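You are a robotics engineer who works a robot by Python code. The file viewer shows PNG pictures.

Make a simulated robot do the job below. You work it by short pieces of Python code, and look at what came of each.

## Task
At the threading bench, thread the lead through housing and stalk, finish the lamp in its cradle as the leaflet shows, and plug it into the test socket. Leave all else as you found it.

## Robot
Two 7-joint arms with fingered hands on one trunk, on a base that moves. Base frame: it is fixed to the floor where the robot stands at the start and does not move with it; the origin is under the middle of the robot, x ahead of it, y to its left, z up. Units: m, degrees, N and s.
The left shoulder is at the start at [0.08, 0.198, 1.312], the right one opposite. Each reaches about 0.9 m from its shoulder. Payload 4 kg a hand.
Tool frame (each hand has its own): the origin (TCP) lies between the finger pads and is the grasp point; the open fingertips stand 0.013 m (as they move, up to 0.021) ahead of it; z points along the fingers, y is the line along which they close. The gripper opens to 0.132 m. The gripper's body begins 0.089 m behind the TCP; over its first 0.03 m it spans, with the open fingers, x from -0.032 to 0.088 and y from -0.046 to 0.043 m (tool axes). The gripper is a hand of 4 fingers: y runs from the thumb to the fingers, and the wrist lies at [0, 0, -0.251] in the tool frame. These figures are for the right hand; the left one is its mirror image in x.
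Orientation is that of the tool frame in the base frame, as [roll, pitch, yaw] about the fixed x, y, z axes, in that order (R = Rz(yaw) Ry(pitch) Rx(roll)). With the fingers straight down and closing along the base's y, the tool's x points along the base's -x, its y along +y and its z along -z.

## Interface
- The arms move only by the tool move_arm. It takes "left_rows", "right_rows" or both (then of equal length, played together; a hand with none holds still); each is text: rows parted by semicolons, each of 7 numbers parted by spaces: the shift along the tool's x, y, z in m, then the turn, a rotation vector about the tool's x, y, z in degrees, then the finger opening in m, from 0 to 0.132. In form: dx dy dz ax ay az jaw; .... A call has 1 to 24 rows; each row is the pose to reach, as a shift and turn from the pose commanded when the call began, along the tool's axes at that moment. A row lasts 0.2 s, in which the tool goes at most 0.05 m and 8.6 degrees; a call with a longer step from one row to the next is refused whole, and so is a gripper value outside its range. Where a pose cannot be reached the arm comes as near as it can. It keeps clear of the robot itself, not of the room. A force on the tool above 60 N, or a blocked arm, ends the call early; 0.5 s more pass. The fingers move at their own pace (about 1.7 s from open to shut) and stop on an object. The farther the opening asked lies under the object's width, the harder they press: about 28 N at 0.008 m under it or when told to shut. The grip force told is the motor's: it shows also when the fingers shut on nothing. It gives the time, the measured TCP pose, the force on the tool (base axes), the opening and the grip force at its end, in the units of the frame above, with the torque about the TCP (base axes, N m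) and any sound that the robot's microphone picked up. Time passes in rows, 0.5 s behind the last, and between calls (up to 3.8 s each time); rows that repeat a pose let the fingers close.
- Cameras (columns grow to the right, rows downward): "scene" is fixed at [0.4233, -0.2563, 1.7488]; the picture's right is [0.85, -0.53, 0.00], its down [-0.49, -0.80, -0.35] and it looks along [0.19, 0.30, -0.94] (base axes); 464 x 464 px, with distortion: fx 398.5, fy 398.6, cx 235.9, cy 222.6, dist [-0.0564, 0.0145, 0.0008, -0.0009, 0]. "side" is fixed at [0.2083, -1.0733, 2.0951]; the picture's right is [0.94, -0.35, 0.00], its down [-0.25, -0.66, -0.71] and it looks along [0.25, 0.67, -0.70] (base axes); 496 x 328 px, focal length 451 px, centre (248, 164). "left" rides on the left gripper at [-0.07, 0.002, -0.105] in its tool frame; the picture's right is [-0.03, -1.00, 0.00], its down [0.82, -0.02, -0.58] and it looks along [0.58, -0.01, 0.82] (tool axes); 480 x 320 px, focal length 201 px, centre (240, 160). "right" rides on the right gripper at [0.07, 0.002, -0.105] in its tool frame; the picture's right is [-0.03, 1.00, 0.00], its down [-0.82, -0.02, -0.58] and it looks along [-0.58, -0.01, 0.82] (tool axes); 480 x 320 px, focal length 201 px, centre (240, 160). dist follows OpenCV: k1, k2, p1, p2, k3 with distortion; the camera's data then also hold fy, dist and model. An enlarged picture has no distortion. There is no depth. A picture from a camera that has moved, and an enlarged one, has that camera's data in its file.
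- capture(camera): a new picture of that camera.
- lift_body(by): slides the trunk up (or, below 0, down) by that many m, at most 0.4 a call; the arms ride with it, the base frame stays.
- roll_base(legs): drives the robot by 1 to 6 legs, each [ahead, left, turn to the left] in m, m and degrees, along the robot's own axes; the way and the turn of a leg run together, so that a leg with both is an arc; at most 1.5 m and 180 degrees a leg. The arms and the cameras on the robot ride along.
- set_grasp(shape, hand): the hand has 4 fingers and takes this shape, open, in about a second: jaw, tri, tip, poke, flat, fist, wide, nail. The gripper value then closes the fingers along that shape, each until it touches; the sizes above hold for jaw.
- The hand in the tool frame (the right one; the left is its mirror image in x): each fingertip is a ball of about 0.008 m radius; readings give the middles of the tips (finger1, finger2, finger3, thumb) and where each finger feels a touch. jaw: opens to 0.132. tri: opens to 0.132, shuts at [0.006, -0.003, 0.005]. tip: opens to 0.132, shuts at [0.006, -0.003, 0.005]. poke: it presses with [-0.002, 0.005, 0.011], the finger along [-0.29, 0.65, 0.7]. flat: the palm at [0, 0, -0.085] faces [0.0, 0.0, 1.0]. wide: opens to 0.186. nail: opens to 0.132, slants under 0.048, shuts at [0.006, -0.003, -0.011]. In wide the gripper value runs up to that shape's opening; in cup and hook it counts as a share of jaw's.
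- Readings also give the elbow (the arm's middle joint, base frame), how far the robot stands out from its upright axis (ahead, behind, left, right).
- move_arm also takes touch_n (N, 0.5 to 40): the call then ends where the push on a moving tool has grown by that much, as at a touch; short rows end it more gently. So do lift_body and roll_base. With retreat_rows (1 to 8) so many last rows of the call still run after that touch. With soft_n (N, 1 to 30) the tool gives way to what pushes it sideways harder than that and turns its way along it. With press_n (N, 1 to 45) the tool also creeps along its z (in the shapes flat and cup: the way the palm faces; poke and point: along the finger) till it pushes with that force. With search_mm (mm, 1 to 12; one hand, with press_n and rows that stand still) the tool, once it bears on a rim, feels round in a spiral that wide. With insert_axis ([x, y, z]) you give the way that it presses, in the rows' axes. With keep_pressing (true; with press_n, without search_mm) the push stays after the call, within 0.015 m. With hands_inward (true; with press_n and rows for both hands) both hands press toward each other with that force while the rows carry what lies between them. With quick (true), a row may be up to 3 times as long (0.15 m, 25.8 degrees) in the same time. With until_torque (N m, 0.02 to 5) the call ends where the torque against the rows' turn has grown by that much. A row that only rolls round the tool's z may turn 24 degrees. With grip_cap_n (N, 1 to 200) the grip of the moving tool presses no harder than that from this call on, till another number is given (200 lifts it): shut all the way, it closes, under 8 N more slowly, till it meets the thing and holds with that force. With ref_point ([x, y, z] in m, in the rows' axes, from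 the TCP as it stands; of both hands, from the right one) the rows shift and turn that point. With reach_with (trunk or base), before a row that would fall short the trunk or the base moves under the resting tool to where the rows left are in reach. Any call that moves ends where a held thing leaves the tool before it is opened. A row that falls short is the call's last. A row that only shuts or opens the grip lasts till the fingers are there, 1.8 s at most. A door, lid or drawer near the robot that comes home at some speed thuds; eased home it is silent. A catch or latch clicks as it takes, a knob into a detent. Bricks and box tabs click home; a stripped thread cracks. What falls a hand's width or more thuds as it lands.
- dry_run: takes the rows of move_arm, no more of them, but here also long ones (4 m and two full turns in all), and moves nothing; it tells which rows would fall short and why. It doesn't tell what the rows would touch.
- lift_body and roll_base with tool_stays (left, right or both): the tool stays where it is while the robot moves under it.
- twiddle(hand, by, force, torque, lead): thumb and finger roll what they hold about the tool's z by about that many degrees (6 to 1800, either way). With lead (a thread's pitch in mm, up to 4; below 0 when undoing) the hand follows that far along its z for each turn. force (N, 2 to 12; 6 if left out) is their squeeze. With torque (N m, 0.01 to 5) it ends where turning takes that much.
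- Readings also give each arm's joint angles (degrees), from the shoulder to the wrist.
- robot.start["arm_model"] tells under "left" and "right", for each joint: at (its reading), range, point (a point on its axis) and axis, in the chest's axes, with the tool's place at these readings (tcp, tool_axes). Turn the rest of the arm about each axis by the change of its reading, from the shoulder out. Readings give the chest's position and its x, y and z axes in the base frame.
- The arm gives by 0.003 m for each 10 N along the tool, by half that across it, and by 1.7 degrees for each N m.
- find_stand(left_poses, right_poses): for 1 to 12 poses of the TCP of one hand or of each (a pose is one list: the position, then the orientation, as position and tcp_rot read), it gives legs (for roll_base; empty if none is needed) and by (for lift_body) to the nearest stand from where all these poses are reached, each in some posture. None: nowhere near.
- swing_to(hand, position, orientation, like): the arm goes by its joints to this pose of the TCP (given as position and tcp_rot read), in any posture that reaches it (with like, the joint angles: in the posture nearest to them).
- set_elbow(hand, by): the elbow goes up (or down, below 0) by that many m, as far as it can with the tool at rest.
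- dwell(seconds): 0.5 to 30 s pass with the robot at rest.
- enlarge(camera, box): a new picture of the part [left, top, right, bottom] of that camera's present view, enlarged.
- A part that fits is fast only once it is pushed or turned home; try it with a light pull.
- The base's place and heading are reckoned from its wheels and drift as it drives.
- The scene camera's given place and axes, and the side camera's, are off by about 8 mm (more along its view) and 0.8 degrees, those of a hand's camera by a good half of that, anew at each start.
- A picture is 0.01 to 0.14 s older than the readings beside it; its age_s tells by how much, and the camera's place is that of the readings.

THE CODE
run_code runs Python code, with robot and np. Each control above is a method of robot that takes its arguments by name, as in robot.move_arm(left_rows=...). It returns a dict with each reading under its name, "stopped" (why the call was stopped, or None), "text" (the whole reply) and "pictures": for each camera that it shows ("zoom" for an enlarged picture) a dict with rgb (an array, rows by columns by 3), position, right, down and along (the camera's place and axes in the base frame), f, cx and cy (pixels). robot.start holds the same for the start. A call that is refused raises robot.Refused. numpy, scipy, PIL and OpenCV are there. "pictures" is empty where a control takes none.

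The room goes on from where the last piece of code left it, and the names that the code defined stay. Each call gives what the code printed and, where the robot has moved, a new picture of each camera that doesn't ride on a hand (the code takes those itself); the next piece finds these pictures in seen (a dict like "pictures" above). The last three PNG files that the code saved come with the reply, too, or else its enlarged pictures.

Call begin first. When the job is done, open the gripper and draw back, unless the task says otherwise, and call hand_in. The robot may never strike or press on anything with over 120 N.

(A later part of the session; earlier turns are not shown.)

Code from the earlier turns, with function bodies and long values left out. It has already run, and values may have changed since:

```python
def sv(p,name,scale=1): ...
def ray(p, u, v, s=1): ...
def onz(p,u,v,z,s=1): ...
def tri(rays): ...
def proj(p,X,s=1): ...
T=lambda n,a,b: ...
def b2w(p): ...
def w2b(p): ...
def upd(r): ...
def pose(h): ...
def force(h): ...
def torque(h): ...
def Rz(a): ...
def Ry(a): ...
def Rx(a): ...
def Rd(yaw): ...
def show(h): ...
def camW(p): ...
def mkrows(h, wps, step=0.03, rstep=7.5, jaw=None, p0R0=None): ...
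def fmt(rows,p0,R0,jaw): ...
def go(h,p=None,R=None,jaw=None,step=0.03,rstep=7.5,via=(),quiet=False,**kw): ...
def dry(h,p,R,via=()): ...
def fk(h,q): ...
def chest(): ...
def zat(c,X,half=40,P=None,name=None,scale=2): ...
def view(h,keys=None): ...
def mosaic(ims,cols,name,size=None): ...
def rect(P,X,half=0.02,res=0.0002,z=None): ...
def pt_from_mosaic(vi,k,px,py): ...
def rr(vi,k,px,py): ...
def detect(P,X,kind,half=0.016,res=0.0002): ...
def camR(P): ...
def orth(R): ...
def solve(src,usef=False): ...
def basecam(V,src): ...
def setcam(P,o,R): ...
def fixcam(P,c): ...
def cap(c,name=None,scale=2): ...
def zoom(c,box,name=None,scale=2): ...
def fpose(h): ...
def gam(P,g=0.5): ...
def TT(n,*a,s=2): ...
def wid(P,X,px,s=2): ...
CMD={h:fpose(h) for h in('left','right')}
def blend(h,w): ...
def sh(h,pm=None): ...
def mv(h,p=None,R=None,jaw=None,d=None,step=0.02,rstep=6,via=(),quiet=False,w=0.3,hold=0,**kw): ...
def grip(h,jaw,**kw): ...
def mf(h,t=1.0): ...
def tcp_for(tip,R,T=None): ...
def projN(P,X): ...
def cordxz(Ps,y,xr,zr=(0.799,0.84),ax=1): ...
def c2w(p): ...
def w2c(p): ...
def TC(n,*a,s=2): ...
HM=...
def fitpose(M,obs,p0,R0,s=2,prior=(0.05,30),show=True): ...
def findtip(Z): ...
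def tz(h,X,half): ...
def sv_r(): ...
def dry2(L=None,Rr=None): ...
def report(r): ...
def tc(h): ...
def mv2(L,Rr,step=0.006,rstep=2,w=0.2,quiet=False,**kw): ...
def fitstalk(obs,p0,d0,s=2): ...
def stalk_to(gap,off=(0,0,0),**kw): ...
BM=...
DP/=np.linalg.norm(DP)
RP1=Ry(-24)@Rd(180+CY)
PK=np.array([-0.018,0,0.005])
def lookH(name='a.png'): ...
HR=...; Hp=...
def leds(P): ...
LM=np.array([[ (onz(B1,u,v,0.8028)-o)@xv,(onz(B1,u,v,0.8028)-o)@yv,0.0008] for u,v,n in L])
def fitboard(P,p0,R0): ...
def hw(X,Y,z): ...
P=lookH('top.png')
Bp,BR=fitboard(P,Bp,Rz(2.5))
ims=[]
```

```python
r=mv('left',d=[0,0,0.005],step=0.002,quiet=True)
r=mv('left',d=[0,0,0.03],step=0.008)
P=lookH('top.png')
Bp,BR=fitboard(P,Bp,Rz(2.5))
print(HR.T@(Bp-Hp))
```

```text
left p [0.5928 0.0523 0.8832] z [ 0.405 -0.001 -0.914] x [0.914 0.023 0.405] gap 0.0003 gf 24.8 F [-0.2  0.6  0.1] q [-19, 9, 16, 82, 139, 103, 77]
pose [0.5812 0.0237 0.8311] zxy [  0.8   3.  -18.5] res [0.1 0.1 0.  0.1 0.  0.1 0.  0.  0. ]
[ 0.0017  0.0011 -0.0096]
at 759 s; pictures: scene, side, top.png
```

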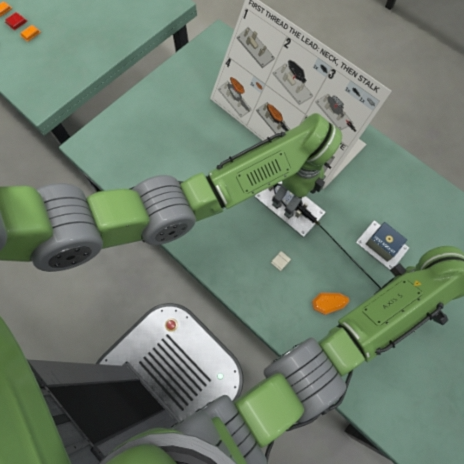

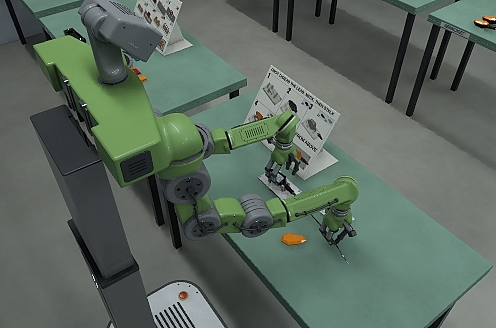

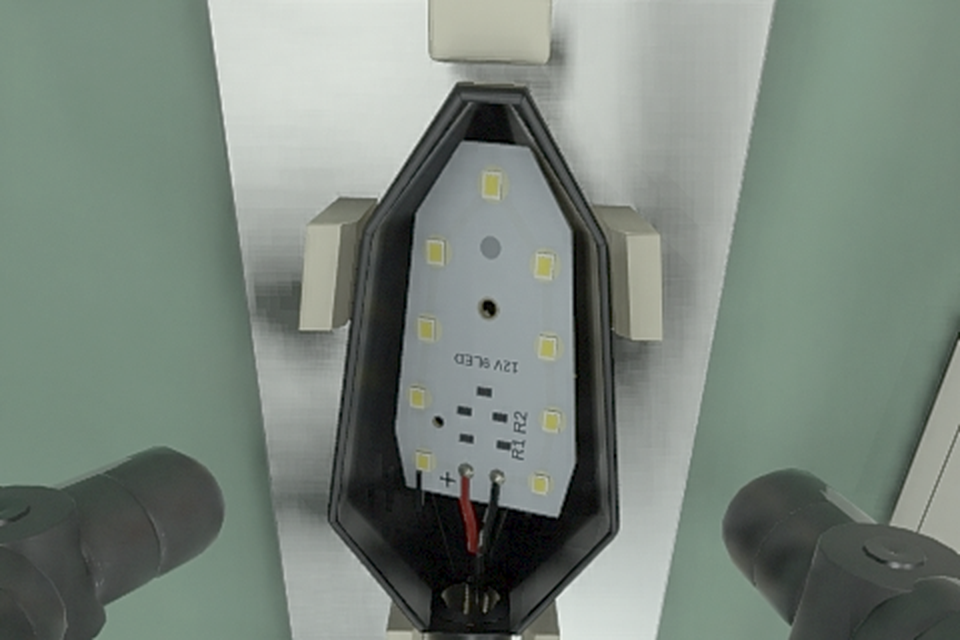

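```python
print(DP, mf('right'))
ims=[]
for i in range(4):
    r=mv('right',d=np.array(DP)/np.linalg.norm(DP)*0.0015,step=0.001,hold=3,quiet=True)
    F=mf('right')
    A=zoom('left',[120,0,360,160]); ims.append(gam(A,0.6))
    Bp,BR=fitboard(A,Bp,BR)
    print(i,fpose('right')[0].round(4),F)
    if F[1]>2.0: break
mosaic(ims,2,'a.png',(720,480))
```

```text
[-0.1093 -0.994   0.    ] [ 0.3106 -0.1952 -0.06  ]
pose [0.5809 0.0228 0.8305] zxy [  0.8   3.1 -13.9] res [0.1 0.1 0.1 0.1 0.1 0.1 0.  0.  0. ]
0 [ 0.557  -0.2977  0.8373] [ 0.1078  0.0958 -0.32  ]
pose [0.5807 0.0212 0.8303] zxy [ 0.6  2.4 -1.4] res [0.1 0.1 0.  0.1 0.1 0.  0.2 0.  0.1]
1 [ 0.557  -0.2993  0.8373] [0.1827 0.0658 0.07  ]
pose [0.5806 0.0195 0.8298] zxy [0.6 2.2 0.5] res [0.1 0.1 0.  0.1 0.  0.  0.1 0.1 0. ]
2 [ 0.5575 -0.301   0.8388] [-0.0067  0.0534 -0.03  ]
pose [0.5807 0.0181 0.8297] zxy [0.5 2.1 0.3] res [0.  0.1 0.  0.  0.1 0.  0.  0.1 0. ]
3 [ 0.5572 -0.3022  0.8386] [ 0.2413 -0.1047 -0.07  ]
at 769 s; pictures: scene, side, a.png
```

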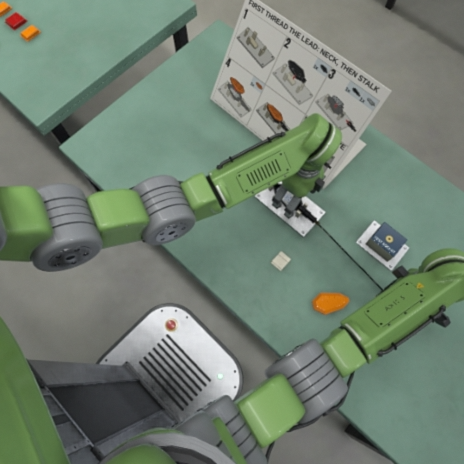

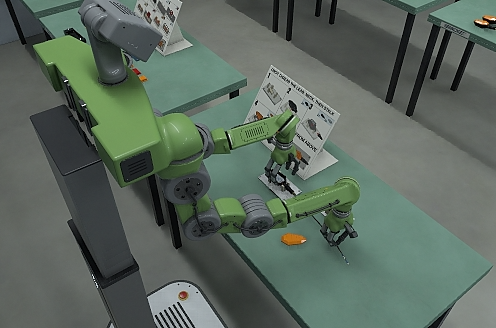

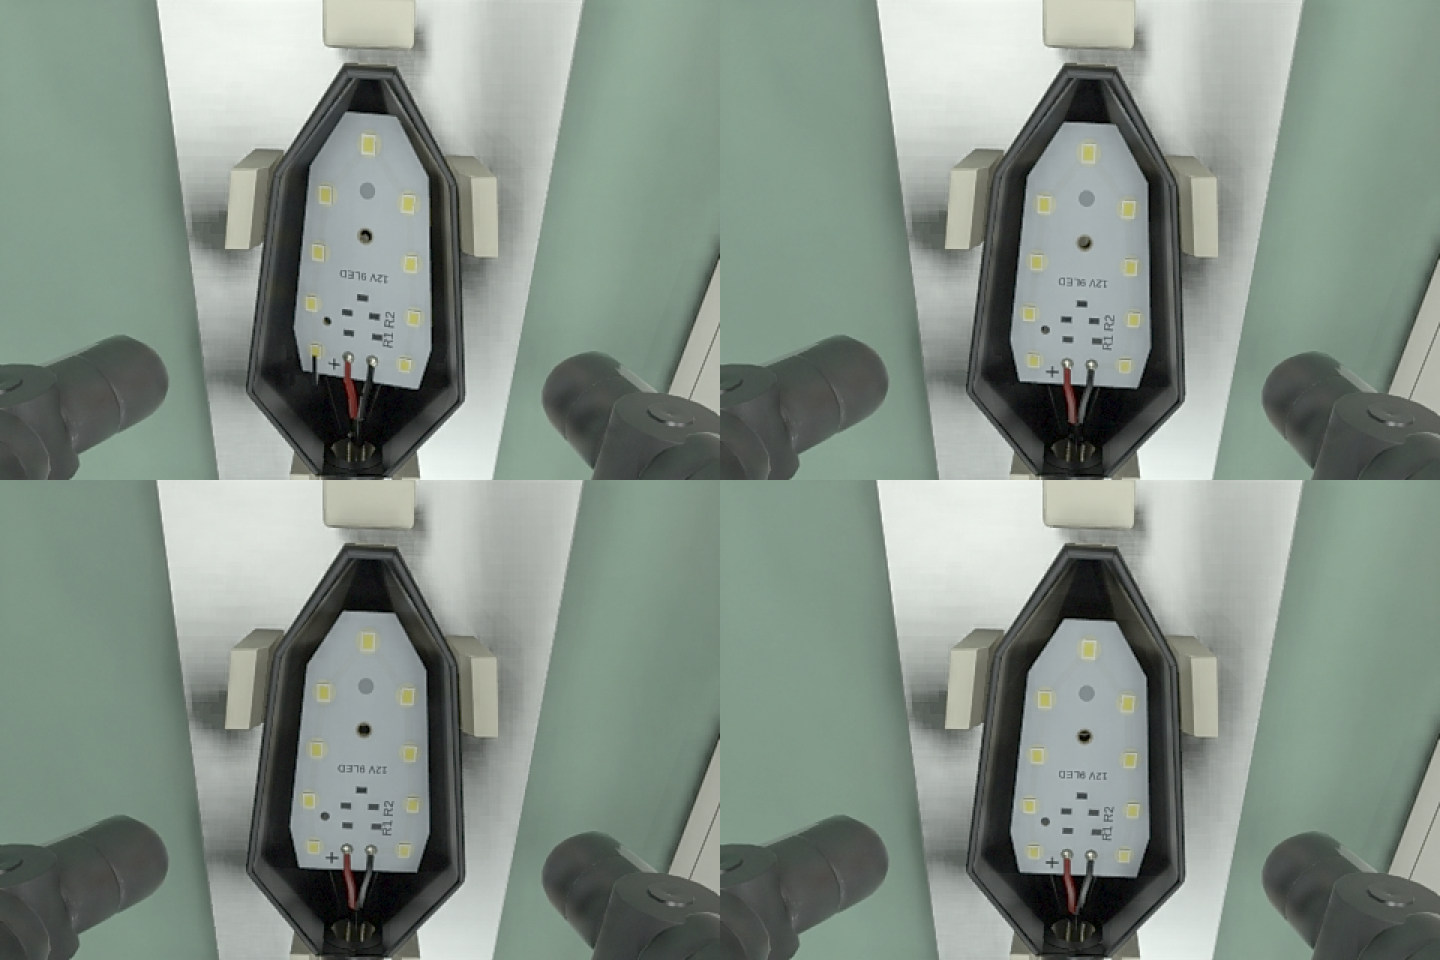

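```python
print(HM); print(BM); print(LM)
A=zoom('left',[165,0,325,160]); print(A['rgb'].shape); sv(gam(A,0.55),'a.png',3)
B=zat('left',Bp+BR@np.array([0,0.033,0]),14); sv(gam(B,0.55),'b.png',2)
```

```text
{'rn': [-0.0097, -0.0236, 0], 'rf': [0.0097, -0.0236, 0], 'wn': [-0.02555, 0, 0], 'wf': [0.02555, 0, 0], 'fn': [-0.01725, 0.046, 0], 'ff': [0.01725, 0.046, 0], 'tn': [-0.0045, 0.0634, 0], 'tf': [0.0045, 0.0634, 0], 'boss': [0, 0.0317, -0.0122], 'neck': [0, -0.0383, -0.0095]}
{'rn': [-0.01475, 0, 0], 'rf': [0.01475, 0, 0], 'wn': [-0.0168, 0.011, 0], 'wf': [0.0168, 0.011, 0], 'fn': [-0.0122, 0.0468, 0], 'ff': [0.0122, 0.0468, 0], 'tn': [-0.00505, 0.0567, 0], 'tf': [0.00505, 0.0567, 0], 'hole': [0, 0.0344, 0]}
[[-0.0088  0.0418  0.0008]
 [-0.0001  0.0517  0.0008]
 [-0.0104  0.0299  0.0008]
 [-0.0122  0.018   0.0008]
 [ 0.0087  0.0418  0.0008]
 [-0.0112  0.006   0.0008]
 [ 0.0103  0.0299  0.0008]
 [ 0.0121  0.0179  0.0008]
 [ 0.0112  0.006   0.0008]]
(320, 480, 3)
at 769 s; pictures: a.png, b.png
```

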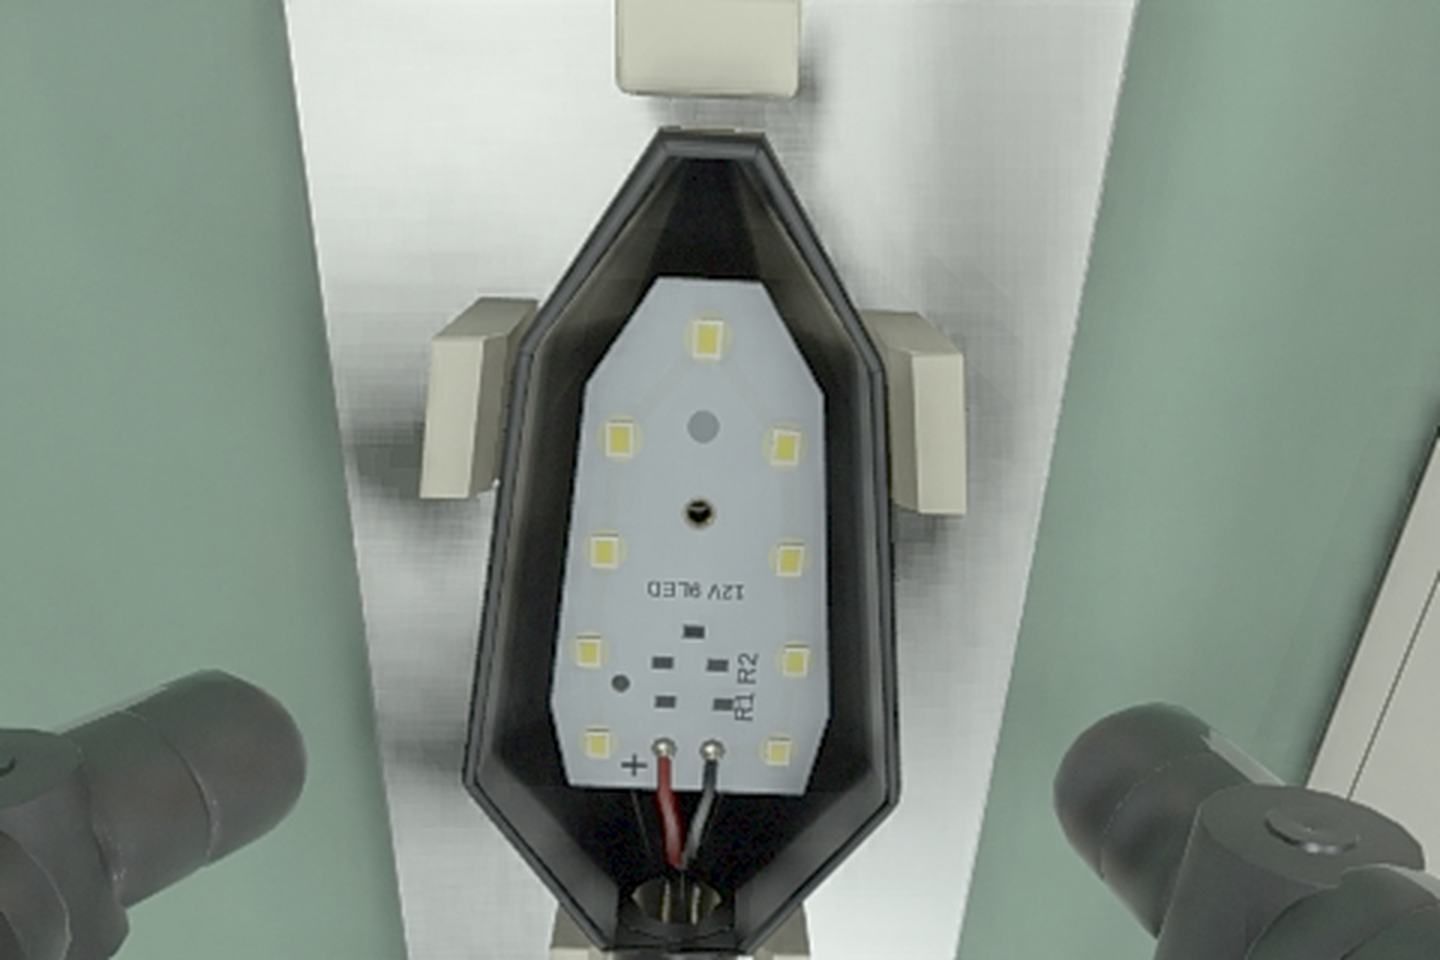

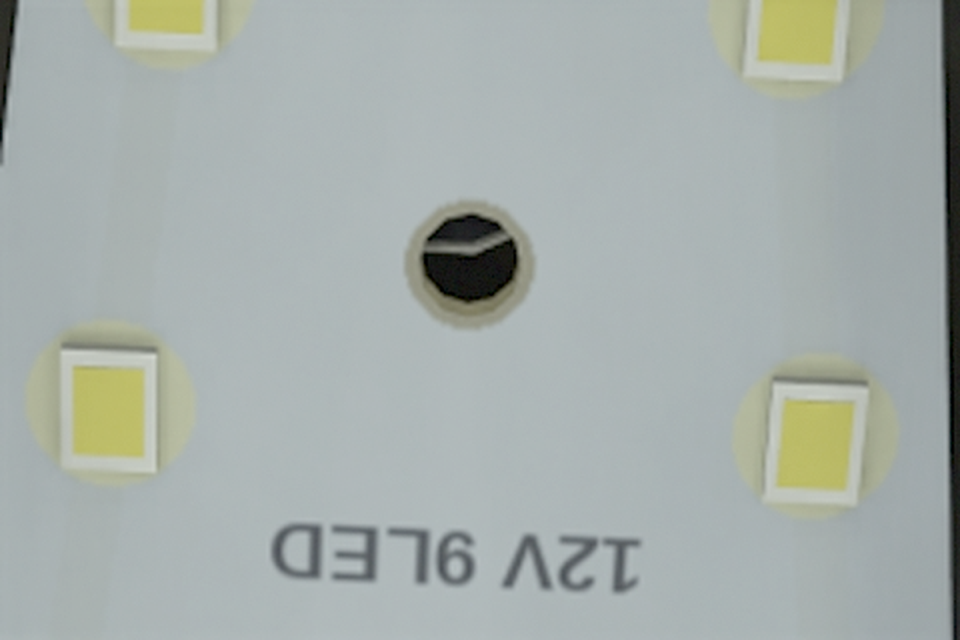

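```python
obs=[('tn',A,660,130),('tf',A,765,133),('fn',A,517,350),('ff',A,885,370),('wn',A,463,780),('wf',A,900,800)]
Hp2,HR2=fitpose(HM,obs,Hp,HR,s=3)[:2]
Bp,BR=fitboard(A,Bp,BR)
print(HR2.T@(Bp-Hp2), HR2.T@(Bp+BR@np.array(BM['hole'])-Hp2))
print(HR2.T@BR)
```

```text
pose [0.5801 0.0237 0.841 ] zxy [0.5 2.4 0. ] res [0.1 0.2 0.1 0.2 0.  0. ]
pose [0.5807 0.0182 0.8298] zxy [0.5 2.4 0.3] res [0.  0.1 0.1 0.1 0.1 0.1 0.  0.1 0. ]
[ 0.0006 -0.006  -0.011 ] [ 0.0006  0.0284 -0.0109]
[[ 1.     -0.      0.0041]
 [ 0.      1.     -0.0013]
 [-0.0041  0.0013  1.    ]]
at 769 s; pictures: none, as the robot has not moved
```

```python
Hp,HR=Hp2,HR2
ims=[]
u=np.array(DP)/np.linalg.norm(DP)
for i in range(6):
    r=mv('right',d=-u*0.001,step=0.001,hold=3,quiet=True)
    A=zoom('left',[165,0,325,160])
    Bp,BR=fitboard(A,Bp,BR)
    q=HR.T@(Bp+BR@np.array(BM['hole'])-Hp)
    print(i,fpose('right')[0].round(4),q)
    B=zat('left',Bp+BR@np.array([0,0.033,0]),14); ims.append(gam(B,0.55))
    if q[1]>0.0312: break
mosaic(ims,2,'a.png',(480,320))
```

```text
pose [0.5806 0.0193 0.8299] zxy [0.6 1.6 0.6] res [0.  0.1 0.  0.1 0.  0.  0.  0.1 0. ]
0 [ 0.5581 -0.3007  0.838 ] [ 0.0004  0.0296 -0.0114]
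pose [0.5806 0.0199 0.8298] zxy [0.8 1.9 0.7] res [0.1 0.1 0.1 0.1 0.  0.1 0.  0.1 0.1]
1 [ 0.5575 -0.3002  0.838 ] [ 0.0003  0.0302 -0.0113]
pose [0.5806 0.0208 0.8298] zxy [0.8 1.8 0.6] res [0.  0.1 0.1 0.1 0.1 0.1 0.1 0.2 0.1]
2 [ 0.5581 -0.2992  0.8383] [ 0.0003  0.0311 -0.0114]
pose [0.5804 0.0216 0.8302] zxy [0.8 2.3 0.3] res [0.  0.  0.1 0.  0.1 0.1 0.  0.1 0. ]
3 [ 0.5587 -0.2979  0.8379] [ 0.0001  0.0318 -0.0108]
at 773 s; pictures: scene, side, a.png
```

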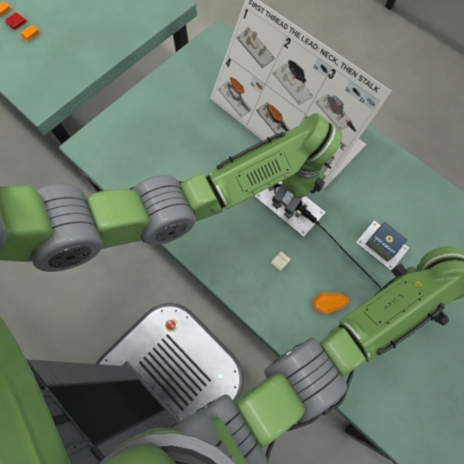

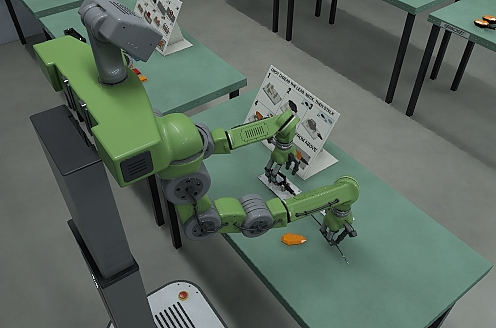

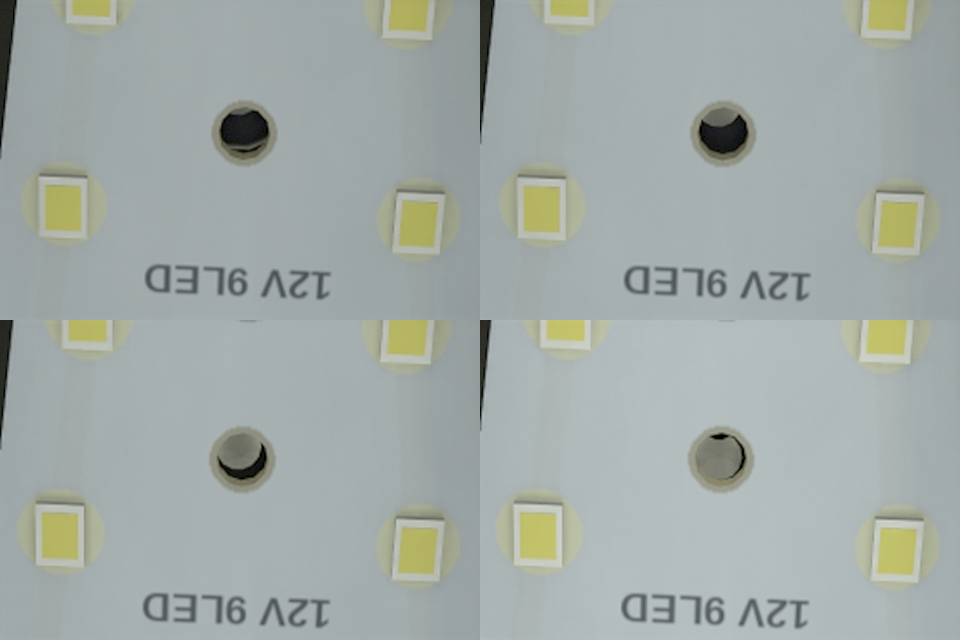

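```python
X0=0.0008
r=mv('left',tcp_for(hw(X0,0.026,0.875),RP1,PK),RP1,jaw=0.0,hold=8,grip_cap_n=25)
r=mv('left',tcp_for(hw(X0,0.026,0.850),RP1,PK),RP1,step=0.008,hold=3)
tc('left')
ims=[]
for z in [0.845,0.842,0.840,0.838,0.8365,0.835]:
    r=mv('left',tcp_for(hw(X0,0.026,z),RP1,PK),RP1,step=0.001,hold=3,quiet=True)
    p,R=fpose('left'); F=mf('left')
    print(z,(p+R@PK).round(4),(HR.T@(p+R@PK-Hp)).round(4),F)
    A=zoom('left',[160,70,340,150]); ims.append(gam(A,0.6))
    if F[2]>10: break
tc('left')
mosaic(ims,2,'a.png',(640,284))
```

```text
left p [0.5947 0.0503 0.8876] z [ 0.406 -0.001 -0.914] x [0.914 0.024 0.406] gap 0.0001 gf 25.2 F [0.9 0.6 0.7] q [-19, 10, 17, 82, 138, 105, 76]
left p [0.595  0.0497 0.8625] z [ 0.406 -0.001 -0.914] x [0.914 0.024 0.406] gap 0.0001 gf 25.5 F [ 0.6 -0.2  0. ] q [-19, 10, 14, 80, 141, 99, 79]
left touch None 
   tips [[-0.0177, 0.0049, 0.0039], [0.018, 0.005, 0.0049], [0.0181, -0.0041, 0.004], [-0.0177, -0.0059, 0.0044]] gf 25.5
0.845 [0.5809 0.0496 0.8443] [0.001  0.026  0.0023] [-0.0281  0.0901 -0.08  ]
0.842 [0.5805 0.0487 0.8418] [ 0.0006  0.0251 -0.0003] [-0.1949 -0.0729  0.31  ]
0.84 [0.581  0.0492 0.8409] [ 0.001   0.0255 -0.0011] [-0.0147 -0.0168  2.8   ]
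0.838 [0.5813 0.0493 0.8414] [ 0.0014  0.0256 -0.0006] [-1.015   0.1112  6.41  ]
0.8365 [0.5812 0.0494 0.8414] [ 0.0013  0.0257 -0.0007] [-0.7059 -1.469   9.47  ]
0.835 [0.5815 0.049  0.8407] [ 0.0016  0.0252 -0.0013] [-1.2599 -0.5069 14.43  ]
left touch None 
   tips [[-0.0177, 0.0049, 0.0039], [0.018, 0.005, 0.0049], [0.0181, -0.0041, 0.004], [-0.0183, -0.0038, 0.0043]] gf 25.0
at 796 s; pictures: scene, side, a.png
```

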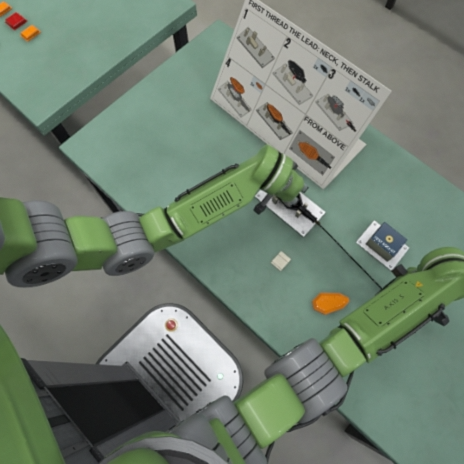

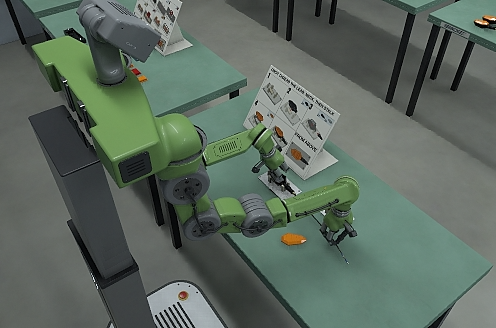

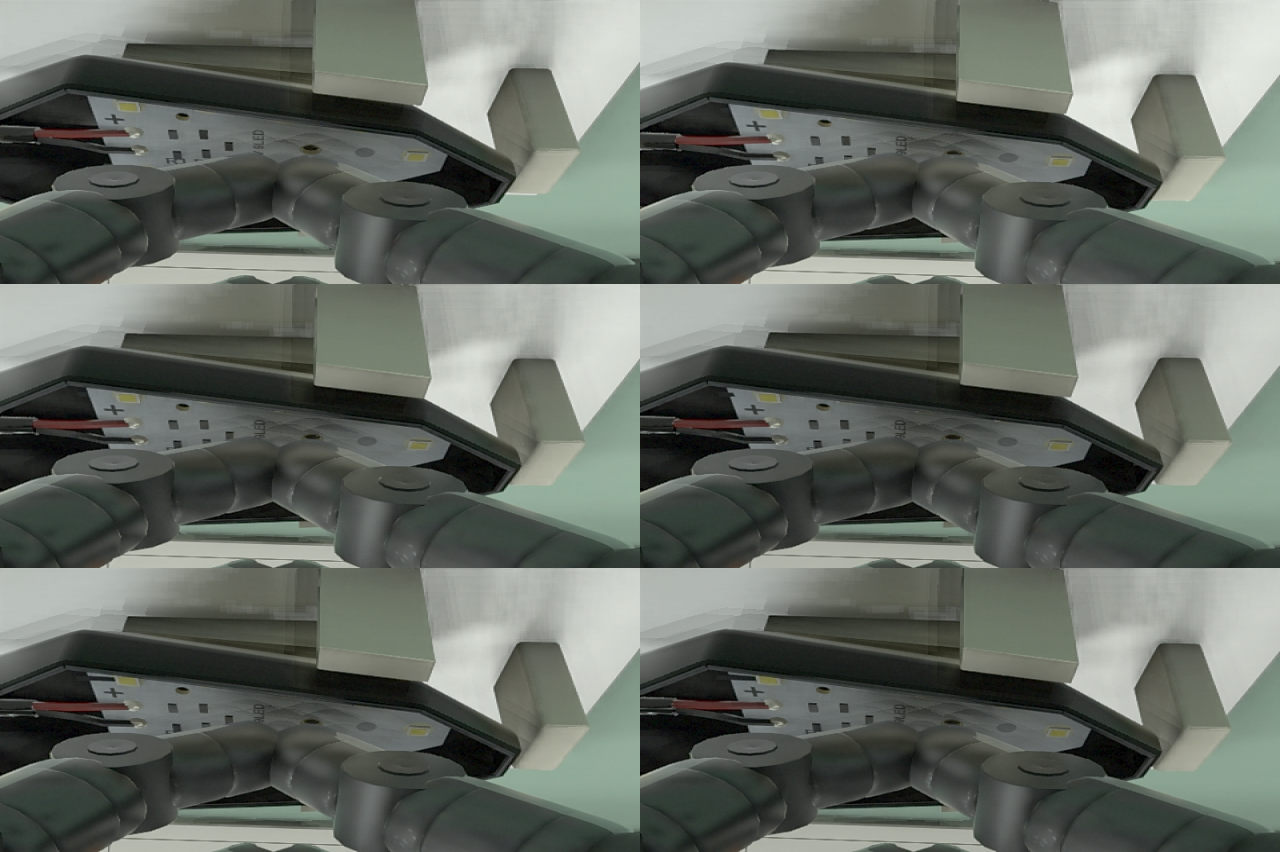

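```python
r=mv('left',d=[0,0,0.007],step=0.002,quiet=True)
r=mv('left',d=[0,0,0.03],step=0.008)
P=lookH('top.png')
A=zoom('left',[165,0,325,160]); sv(gam(A,0.55),'a.png',3)
Bp,BR=fitboard(A,Bp,BR)
print(HR.T@(Bp-Hp))
B=zat('left',Bp+BR@np.array([0,0.033,0]),14); sv(gam(B,0.55),'b.png',1)
```

```text
left p [0.5937 0.0506 0.88  ] z [ 0.408  0.002 -0.913] x [0.912 0.033 0.408] gap 0.0001 gf 24.8 F [ 0.6  0.4 -0.6] q [-19, 9, 16, 82, 139, 103, 78]
pose [0.5797 0.0212 0.8298] zxy [ 0.9  2.6 -0.2] res [0.1 0.1 0.  0.1 0.  0.  0.1 0.1 0.1]
[-0.0004 -0.0029 -0.0111]
at 803 s; pictures: scene, side, top.png, a.png, b.png
```

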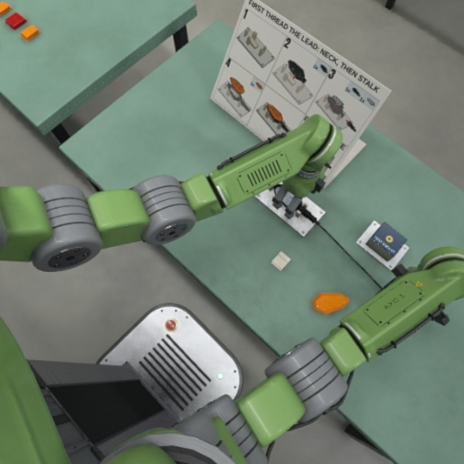

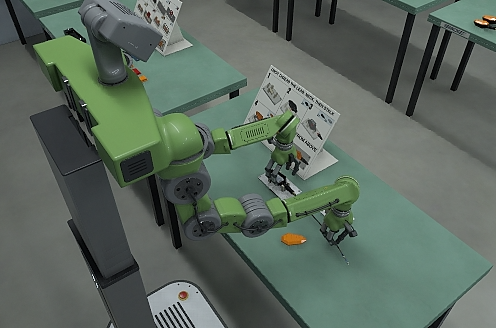

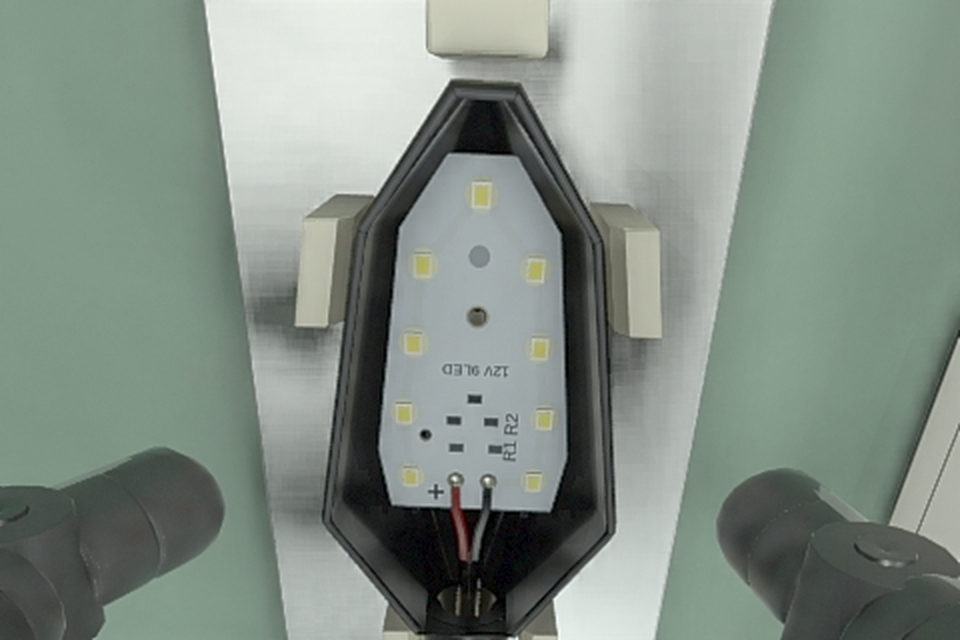

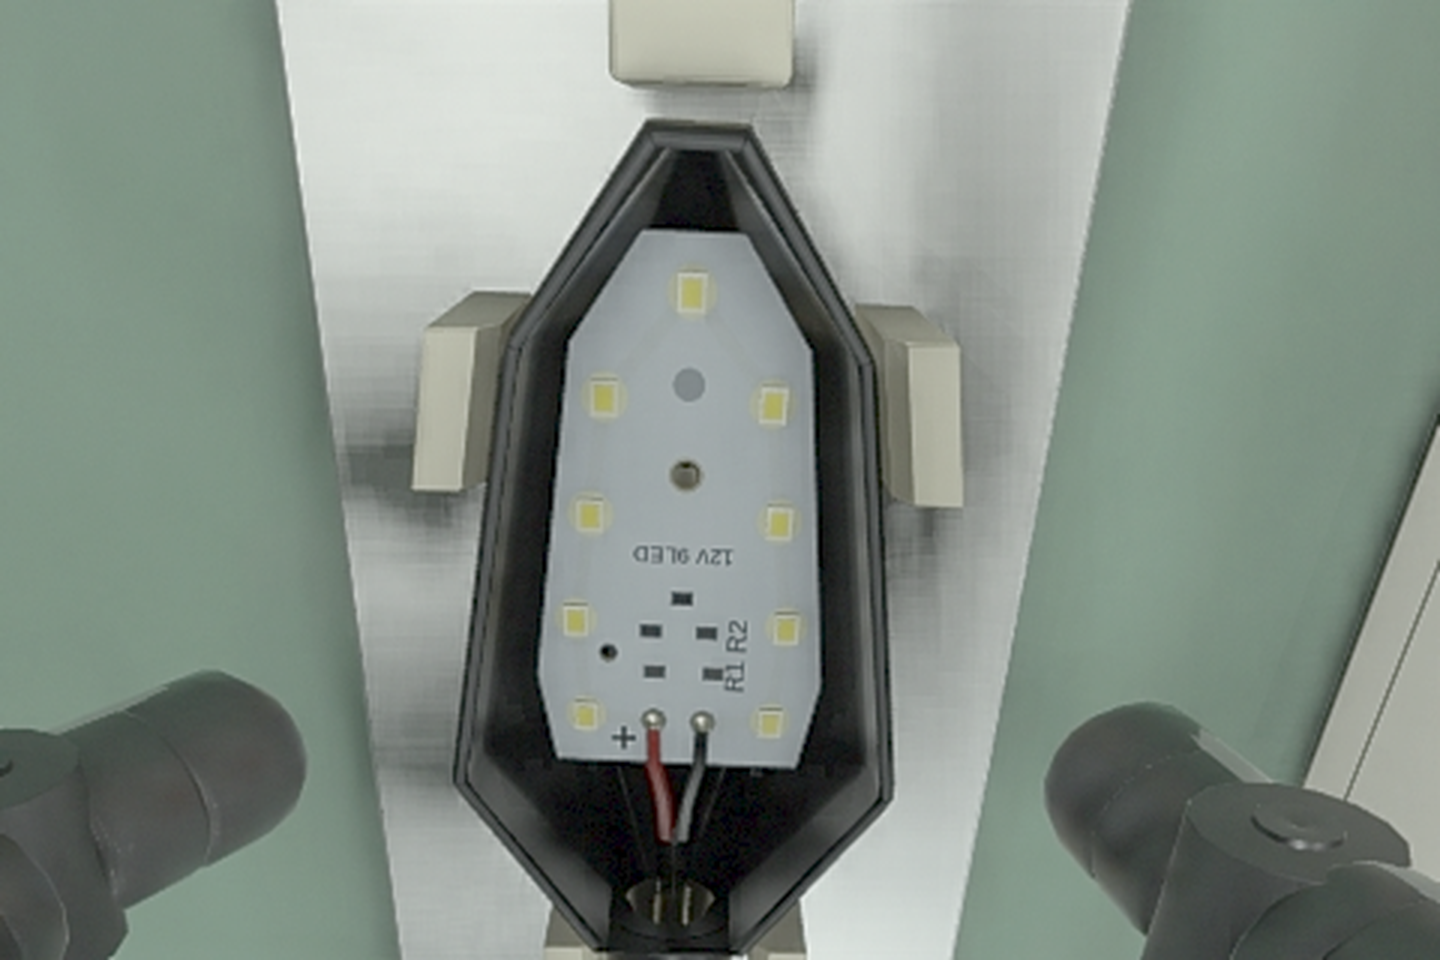

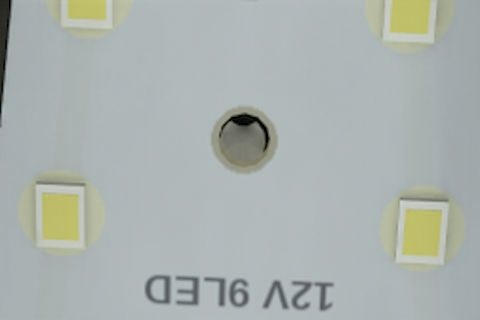

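```python
ims=[]
def holeview():
    global Bp,BR
    A=zoom('left',[165,0,325,160])
    Bp,BR=fitboard(A,Bp,BR)
    B=zat('left',Bp+BR@np.array([0,0.0344,0]),14)
    return gam(B,0.55),gam(A,0.55)
ims+=holeview()
for i in range(2):
    r=mv('right',d=u*0.001,step=0.001,hold=3,quiet=True)
    print(mf('right'))
    ims+=holeview()
mosaic(ims,2,'a.png',(480,320))
```

```text
pose [0.5797 0.0212 0.8298] zxy [ 0.8  2.3 -0.4] res [0.1 0.1 0.  0.1 0.  0.1 0.1 0.  0. ]
[-0.1668 -0.163  -0.27  ]
pose [0.5803 0.0204 0.8302] zxy [1.1 2.3 0.6] res [0.1 0.1 0.1 0.1 0.1 0.1 0.1 0.1 0. ]
[-0.1426  0.0477  0.01  ]
pose [0.5804 0.0196 0.8302] zxy [0.9 1.8 0.9] res [0.1 0.1 0.1 0.1 0.1 0.1 0.  0.1 0. ]
at 807 s; pictures: scene, side, a.png
```

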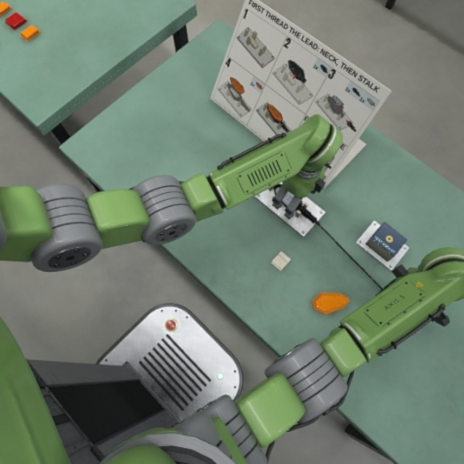

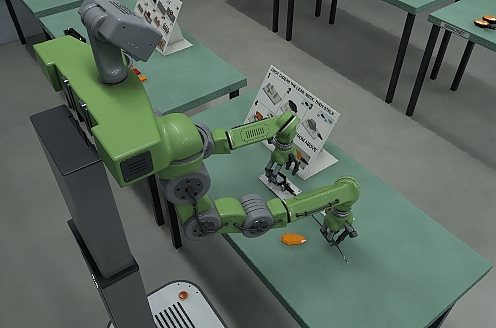

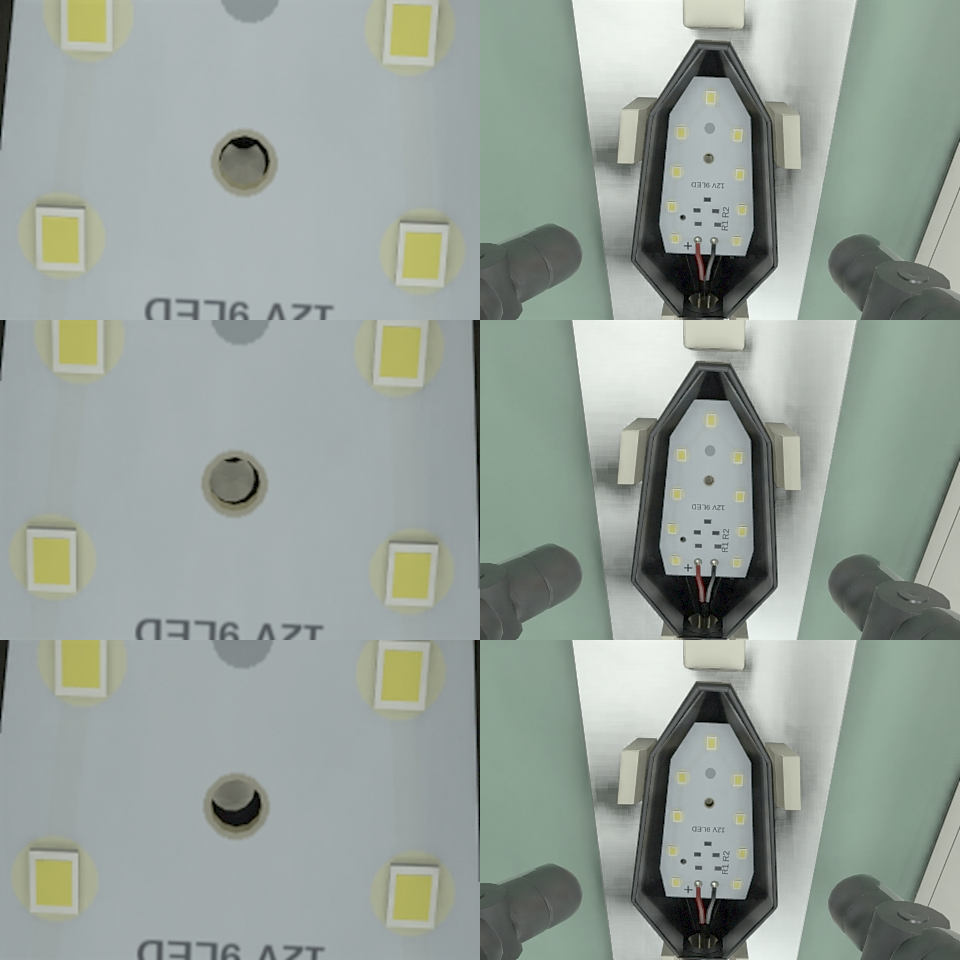

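```python
def holeY(show=False):
    global Bp,BR
    A=zoom('left',[165,0,325,160])
    Bp,BR=fitboard(A,Bp,BR)
    return Bp[1]
YT=0.0209
r=mv('right',d=-u*0.0012,step=0.001,hold=3,quiet=True); print(holeY())
for i in range(5):
    z=CMD['right'][0][2]
    dz=max(-0.005,0.8155-z)
    if dz>-0.0003: break
    r=mv('right',d=np.array([0,0,dz])-u*0.0004,step=0.002,hold=3,quiet=True)
    y=holeY(); print(i,fpose('right')[0].round(4),mf('right'),y)
    if abs(y-YT)>0.0004:
        r=mv('right',d=u*(y-YT),step=0.001,hold=3,quiet=True); print('  ->',holeY())
mosaic(list(holeview()),2,'a.png',(480,320))
A=cap('left','b.png',2)
A=cap('right','c.png',2)
```

```text
pose [0.5802 0.0205 0.8302] zxy [1.  2.1 0.7] res [0.  0.1 0.1 0.1 0.  0.  0.1 0.1 0. ]
0.020455772871768602
pose [0.58   0.0204 0.8301] zxy [0.7 1.3 0.2] res [0.  0.1 0.  0.1 0.1 0.1 0.  0.  0.1]
0 [ 0.5565 -0.2985  0.8323] [-0.1952 -0.3106 -0.14  ] 0.020383040576991415
pose [0.58   0.0206 0.8303] zxy [ 0.8  1.7 -0.2] res [0.1 0.1 0.  0.1 0.  0.1 0.  0.1 0.1]
  -> 0.020600650345874806
pose [0.5799 0.0207 0.8307] zxy [ 0.7  1.3 -0.3] res [0.1 0.  0.1 0.1 0.1 0.1 0.1 0.  0.1]
1 [ 0.5577 -0.2979  0.8285] [ 0.1085 -0.0595  0.22  ] 0.020691402810058778
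pose [0.5801 0.0212 0.8311] zxy [ 0.8  1.9 -1.7] res [0.  0.1 0.  0.1 0.1 0.1 0.  0.1 0. ]
2 [ 0.5579 -0.2977  0.8229] [-0.0233 -0.1283  0.06  ] 0.02118278959819804
pose [0.5801 0.0215 0.8317] zxy [ 0.8  1.6 -3.8] res [0.  0.  0.  0.1 0.  0.  0.1 0.1 0. ]
3 [ 0.558  -0.2965  0.8193] [0.294  0.2537 0.02  ] 0.021467003453495587
pose [0.5808 0.0214 0.8293] zxy [ 1.5  4.2 -5.1] res [0.  0.2 0.1 0.2 0.1 0.2 0.  0.  0.1]
  -> 0.021429718392270085
pose [0.5807 0.021  0.8299] zxy [1.6 3.1 0.2] res [0.1 0.1 0.1 0.1 0.  0.1 0.1 0.1 0.1]
4 [ 0.5572 -0.2972  0.8157] [-0.0205 -0.5115  0.99  ] 0.021022552357648685
pose [0.5804 0.0209 0.8291] zxy [1.5 3.7 0.5] res [0.1 0.1 0.  0.1 0.  0.1 0.  0.1 0. ]
at 823 s; pictures: scene, side, a.png, b.png, c.png
```

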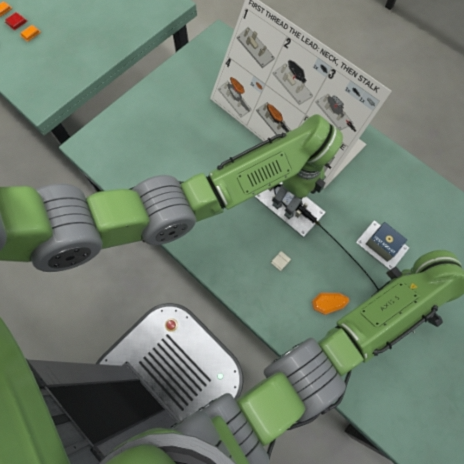

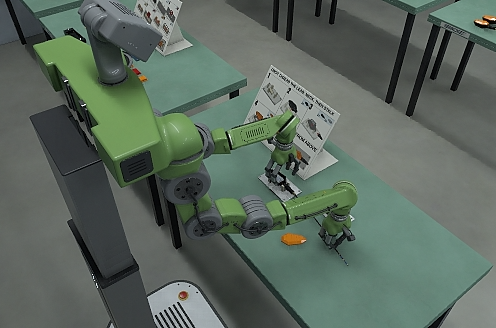

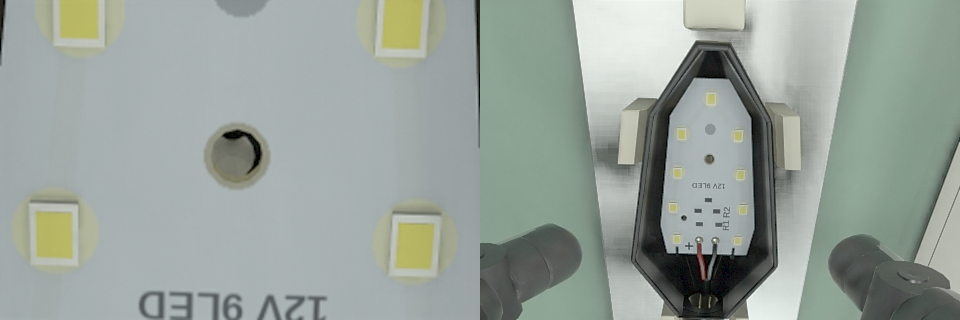

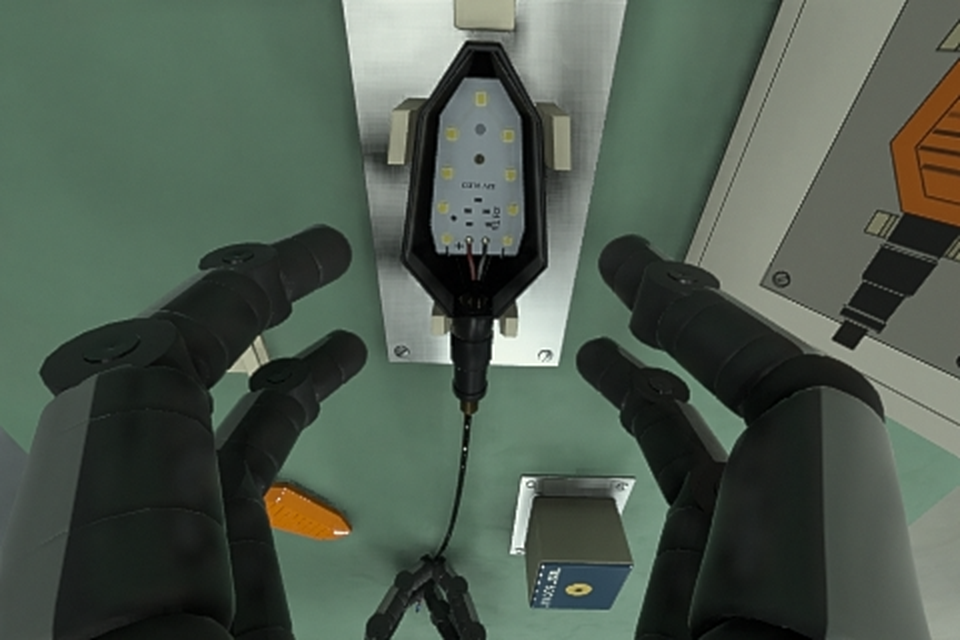

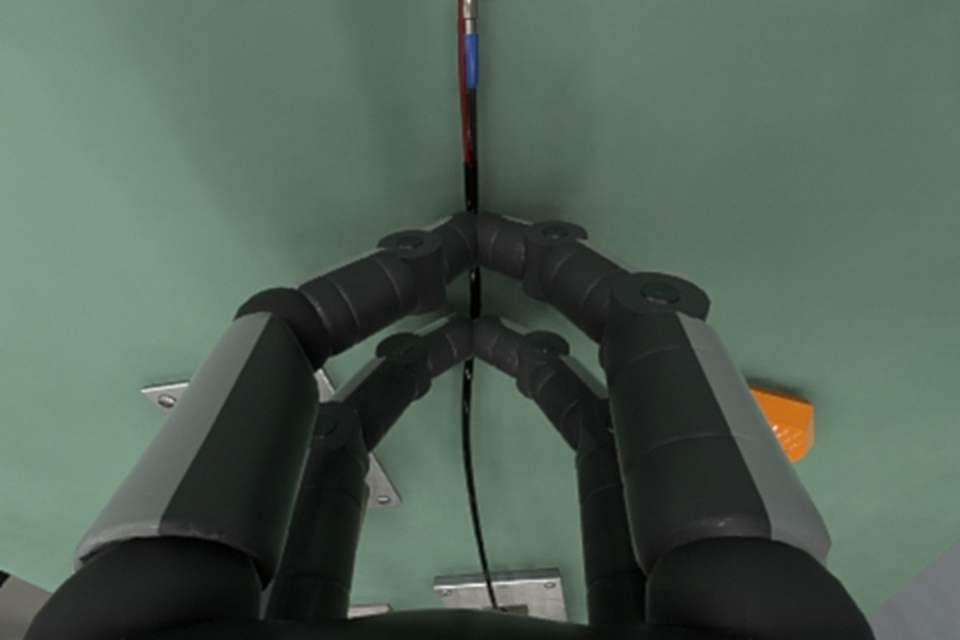

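```python
r=mv('right',d=u*0.0006,step=0.001,hold=3,quiet=True); print(holeY())
r=grip('right',0.03,hold=5); print(holeY())
r=mv('right',d=[0,0,0.03],step=0.008); 
r=mv('right',d=[0,0,0.04],step=0.015); print(holeY())
mosaic(list(holeview()),2,'a.png',(720,480))
A=cap('left','b.png',2)
A=cap('right','c.png',2)
```

```text
pose [0.5812 0.0199 0.8294] zxy [1.2 3.6 0.9] res [0.1 0.1 0.  0.1 0.  0.1 0.1 0.  0.1]
0.019913585167202867
right p [ 0.5577 -0.2977  0.8149] z [ 0.006  0.037 -0.999] x [-0.141 -0.989 -0.037] gap 0.0296 gf 0.1 F [-0.9 -1.2  0.9] q [13, 10, 40, 40, 146, 110, -40]
pose [0.5813 0.0202 0.8297] zxy [1.9 2.7 0.8] res [0.  0.  0.  0.1 0.1 0.1 0.  0.  0. ]
0.02021378289367862
right p [ 0.5584 -0.2964  0.8453] z [ 0.008  0.037 -0.999] x [-0.14  -0.989 -0.038] gap 0.0291 gf 0.0 F [-1.  -0.2  0.4] q [13, 7, 45, 41, 143, 116, -43]
right p [ 0.5591 -0.2991  0.8863] z [ 0.009  0.036 -0.999] x [-0.141 -0.989 -0.037] gap 0.0291 gf 0.0 F [-0.8 -0.1 -0.4] q [13, 6, 51, 41, 138, 124, -47]
pose [0.5811 0.0204 0.8299] zxy [1.8 3.3 0.5] res [0.1 0.  0.1 0.1 0.  0.1 0.  0.  0. ]
0.020419623319801492
pose [0.5811 0.0205 0.8299] zxy [1.8 3.6 0.8] res [0.1 0.1 0.1 0.1 0.  0.  0.1 0.1 0.1]
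at 828 s; pictures: scene, side, a.png, b.png, c.png
```

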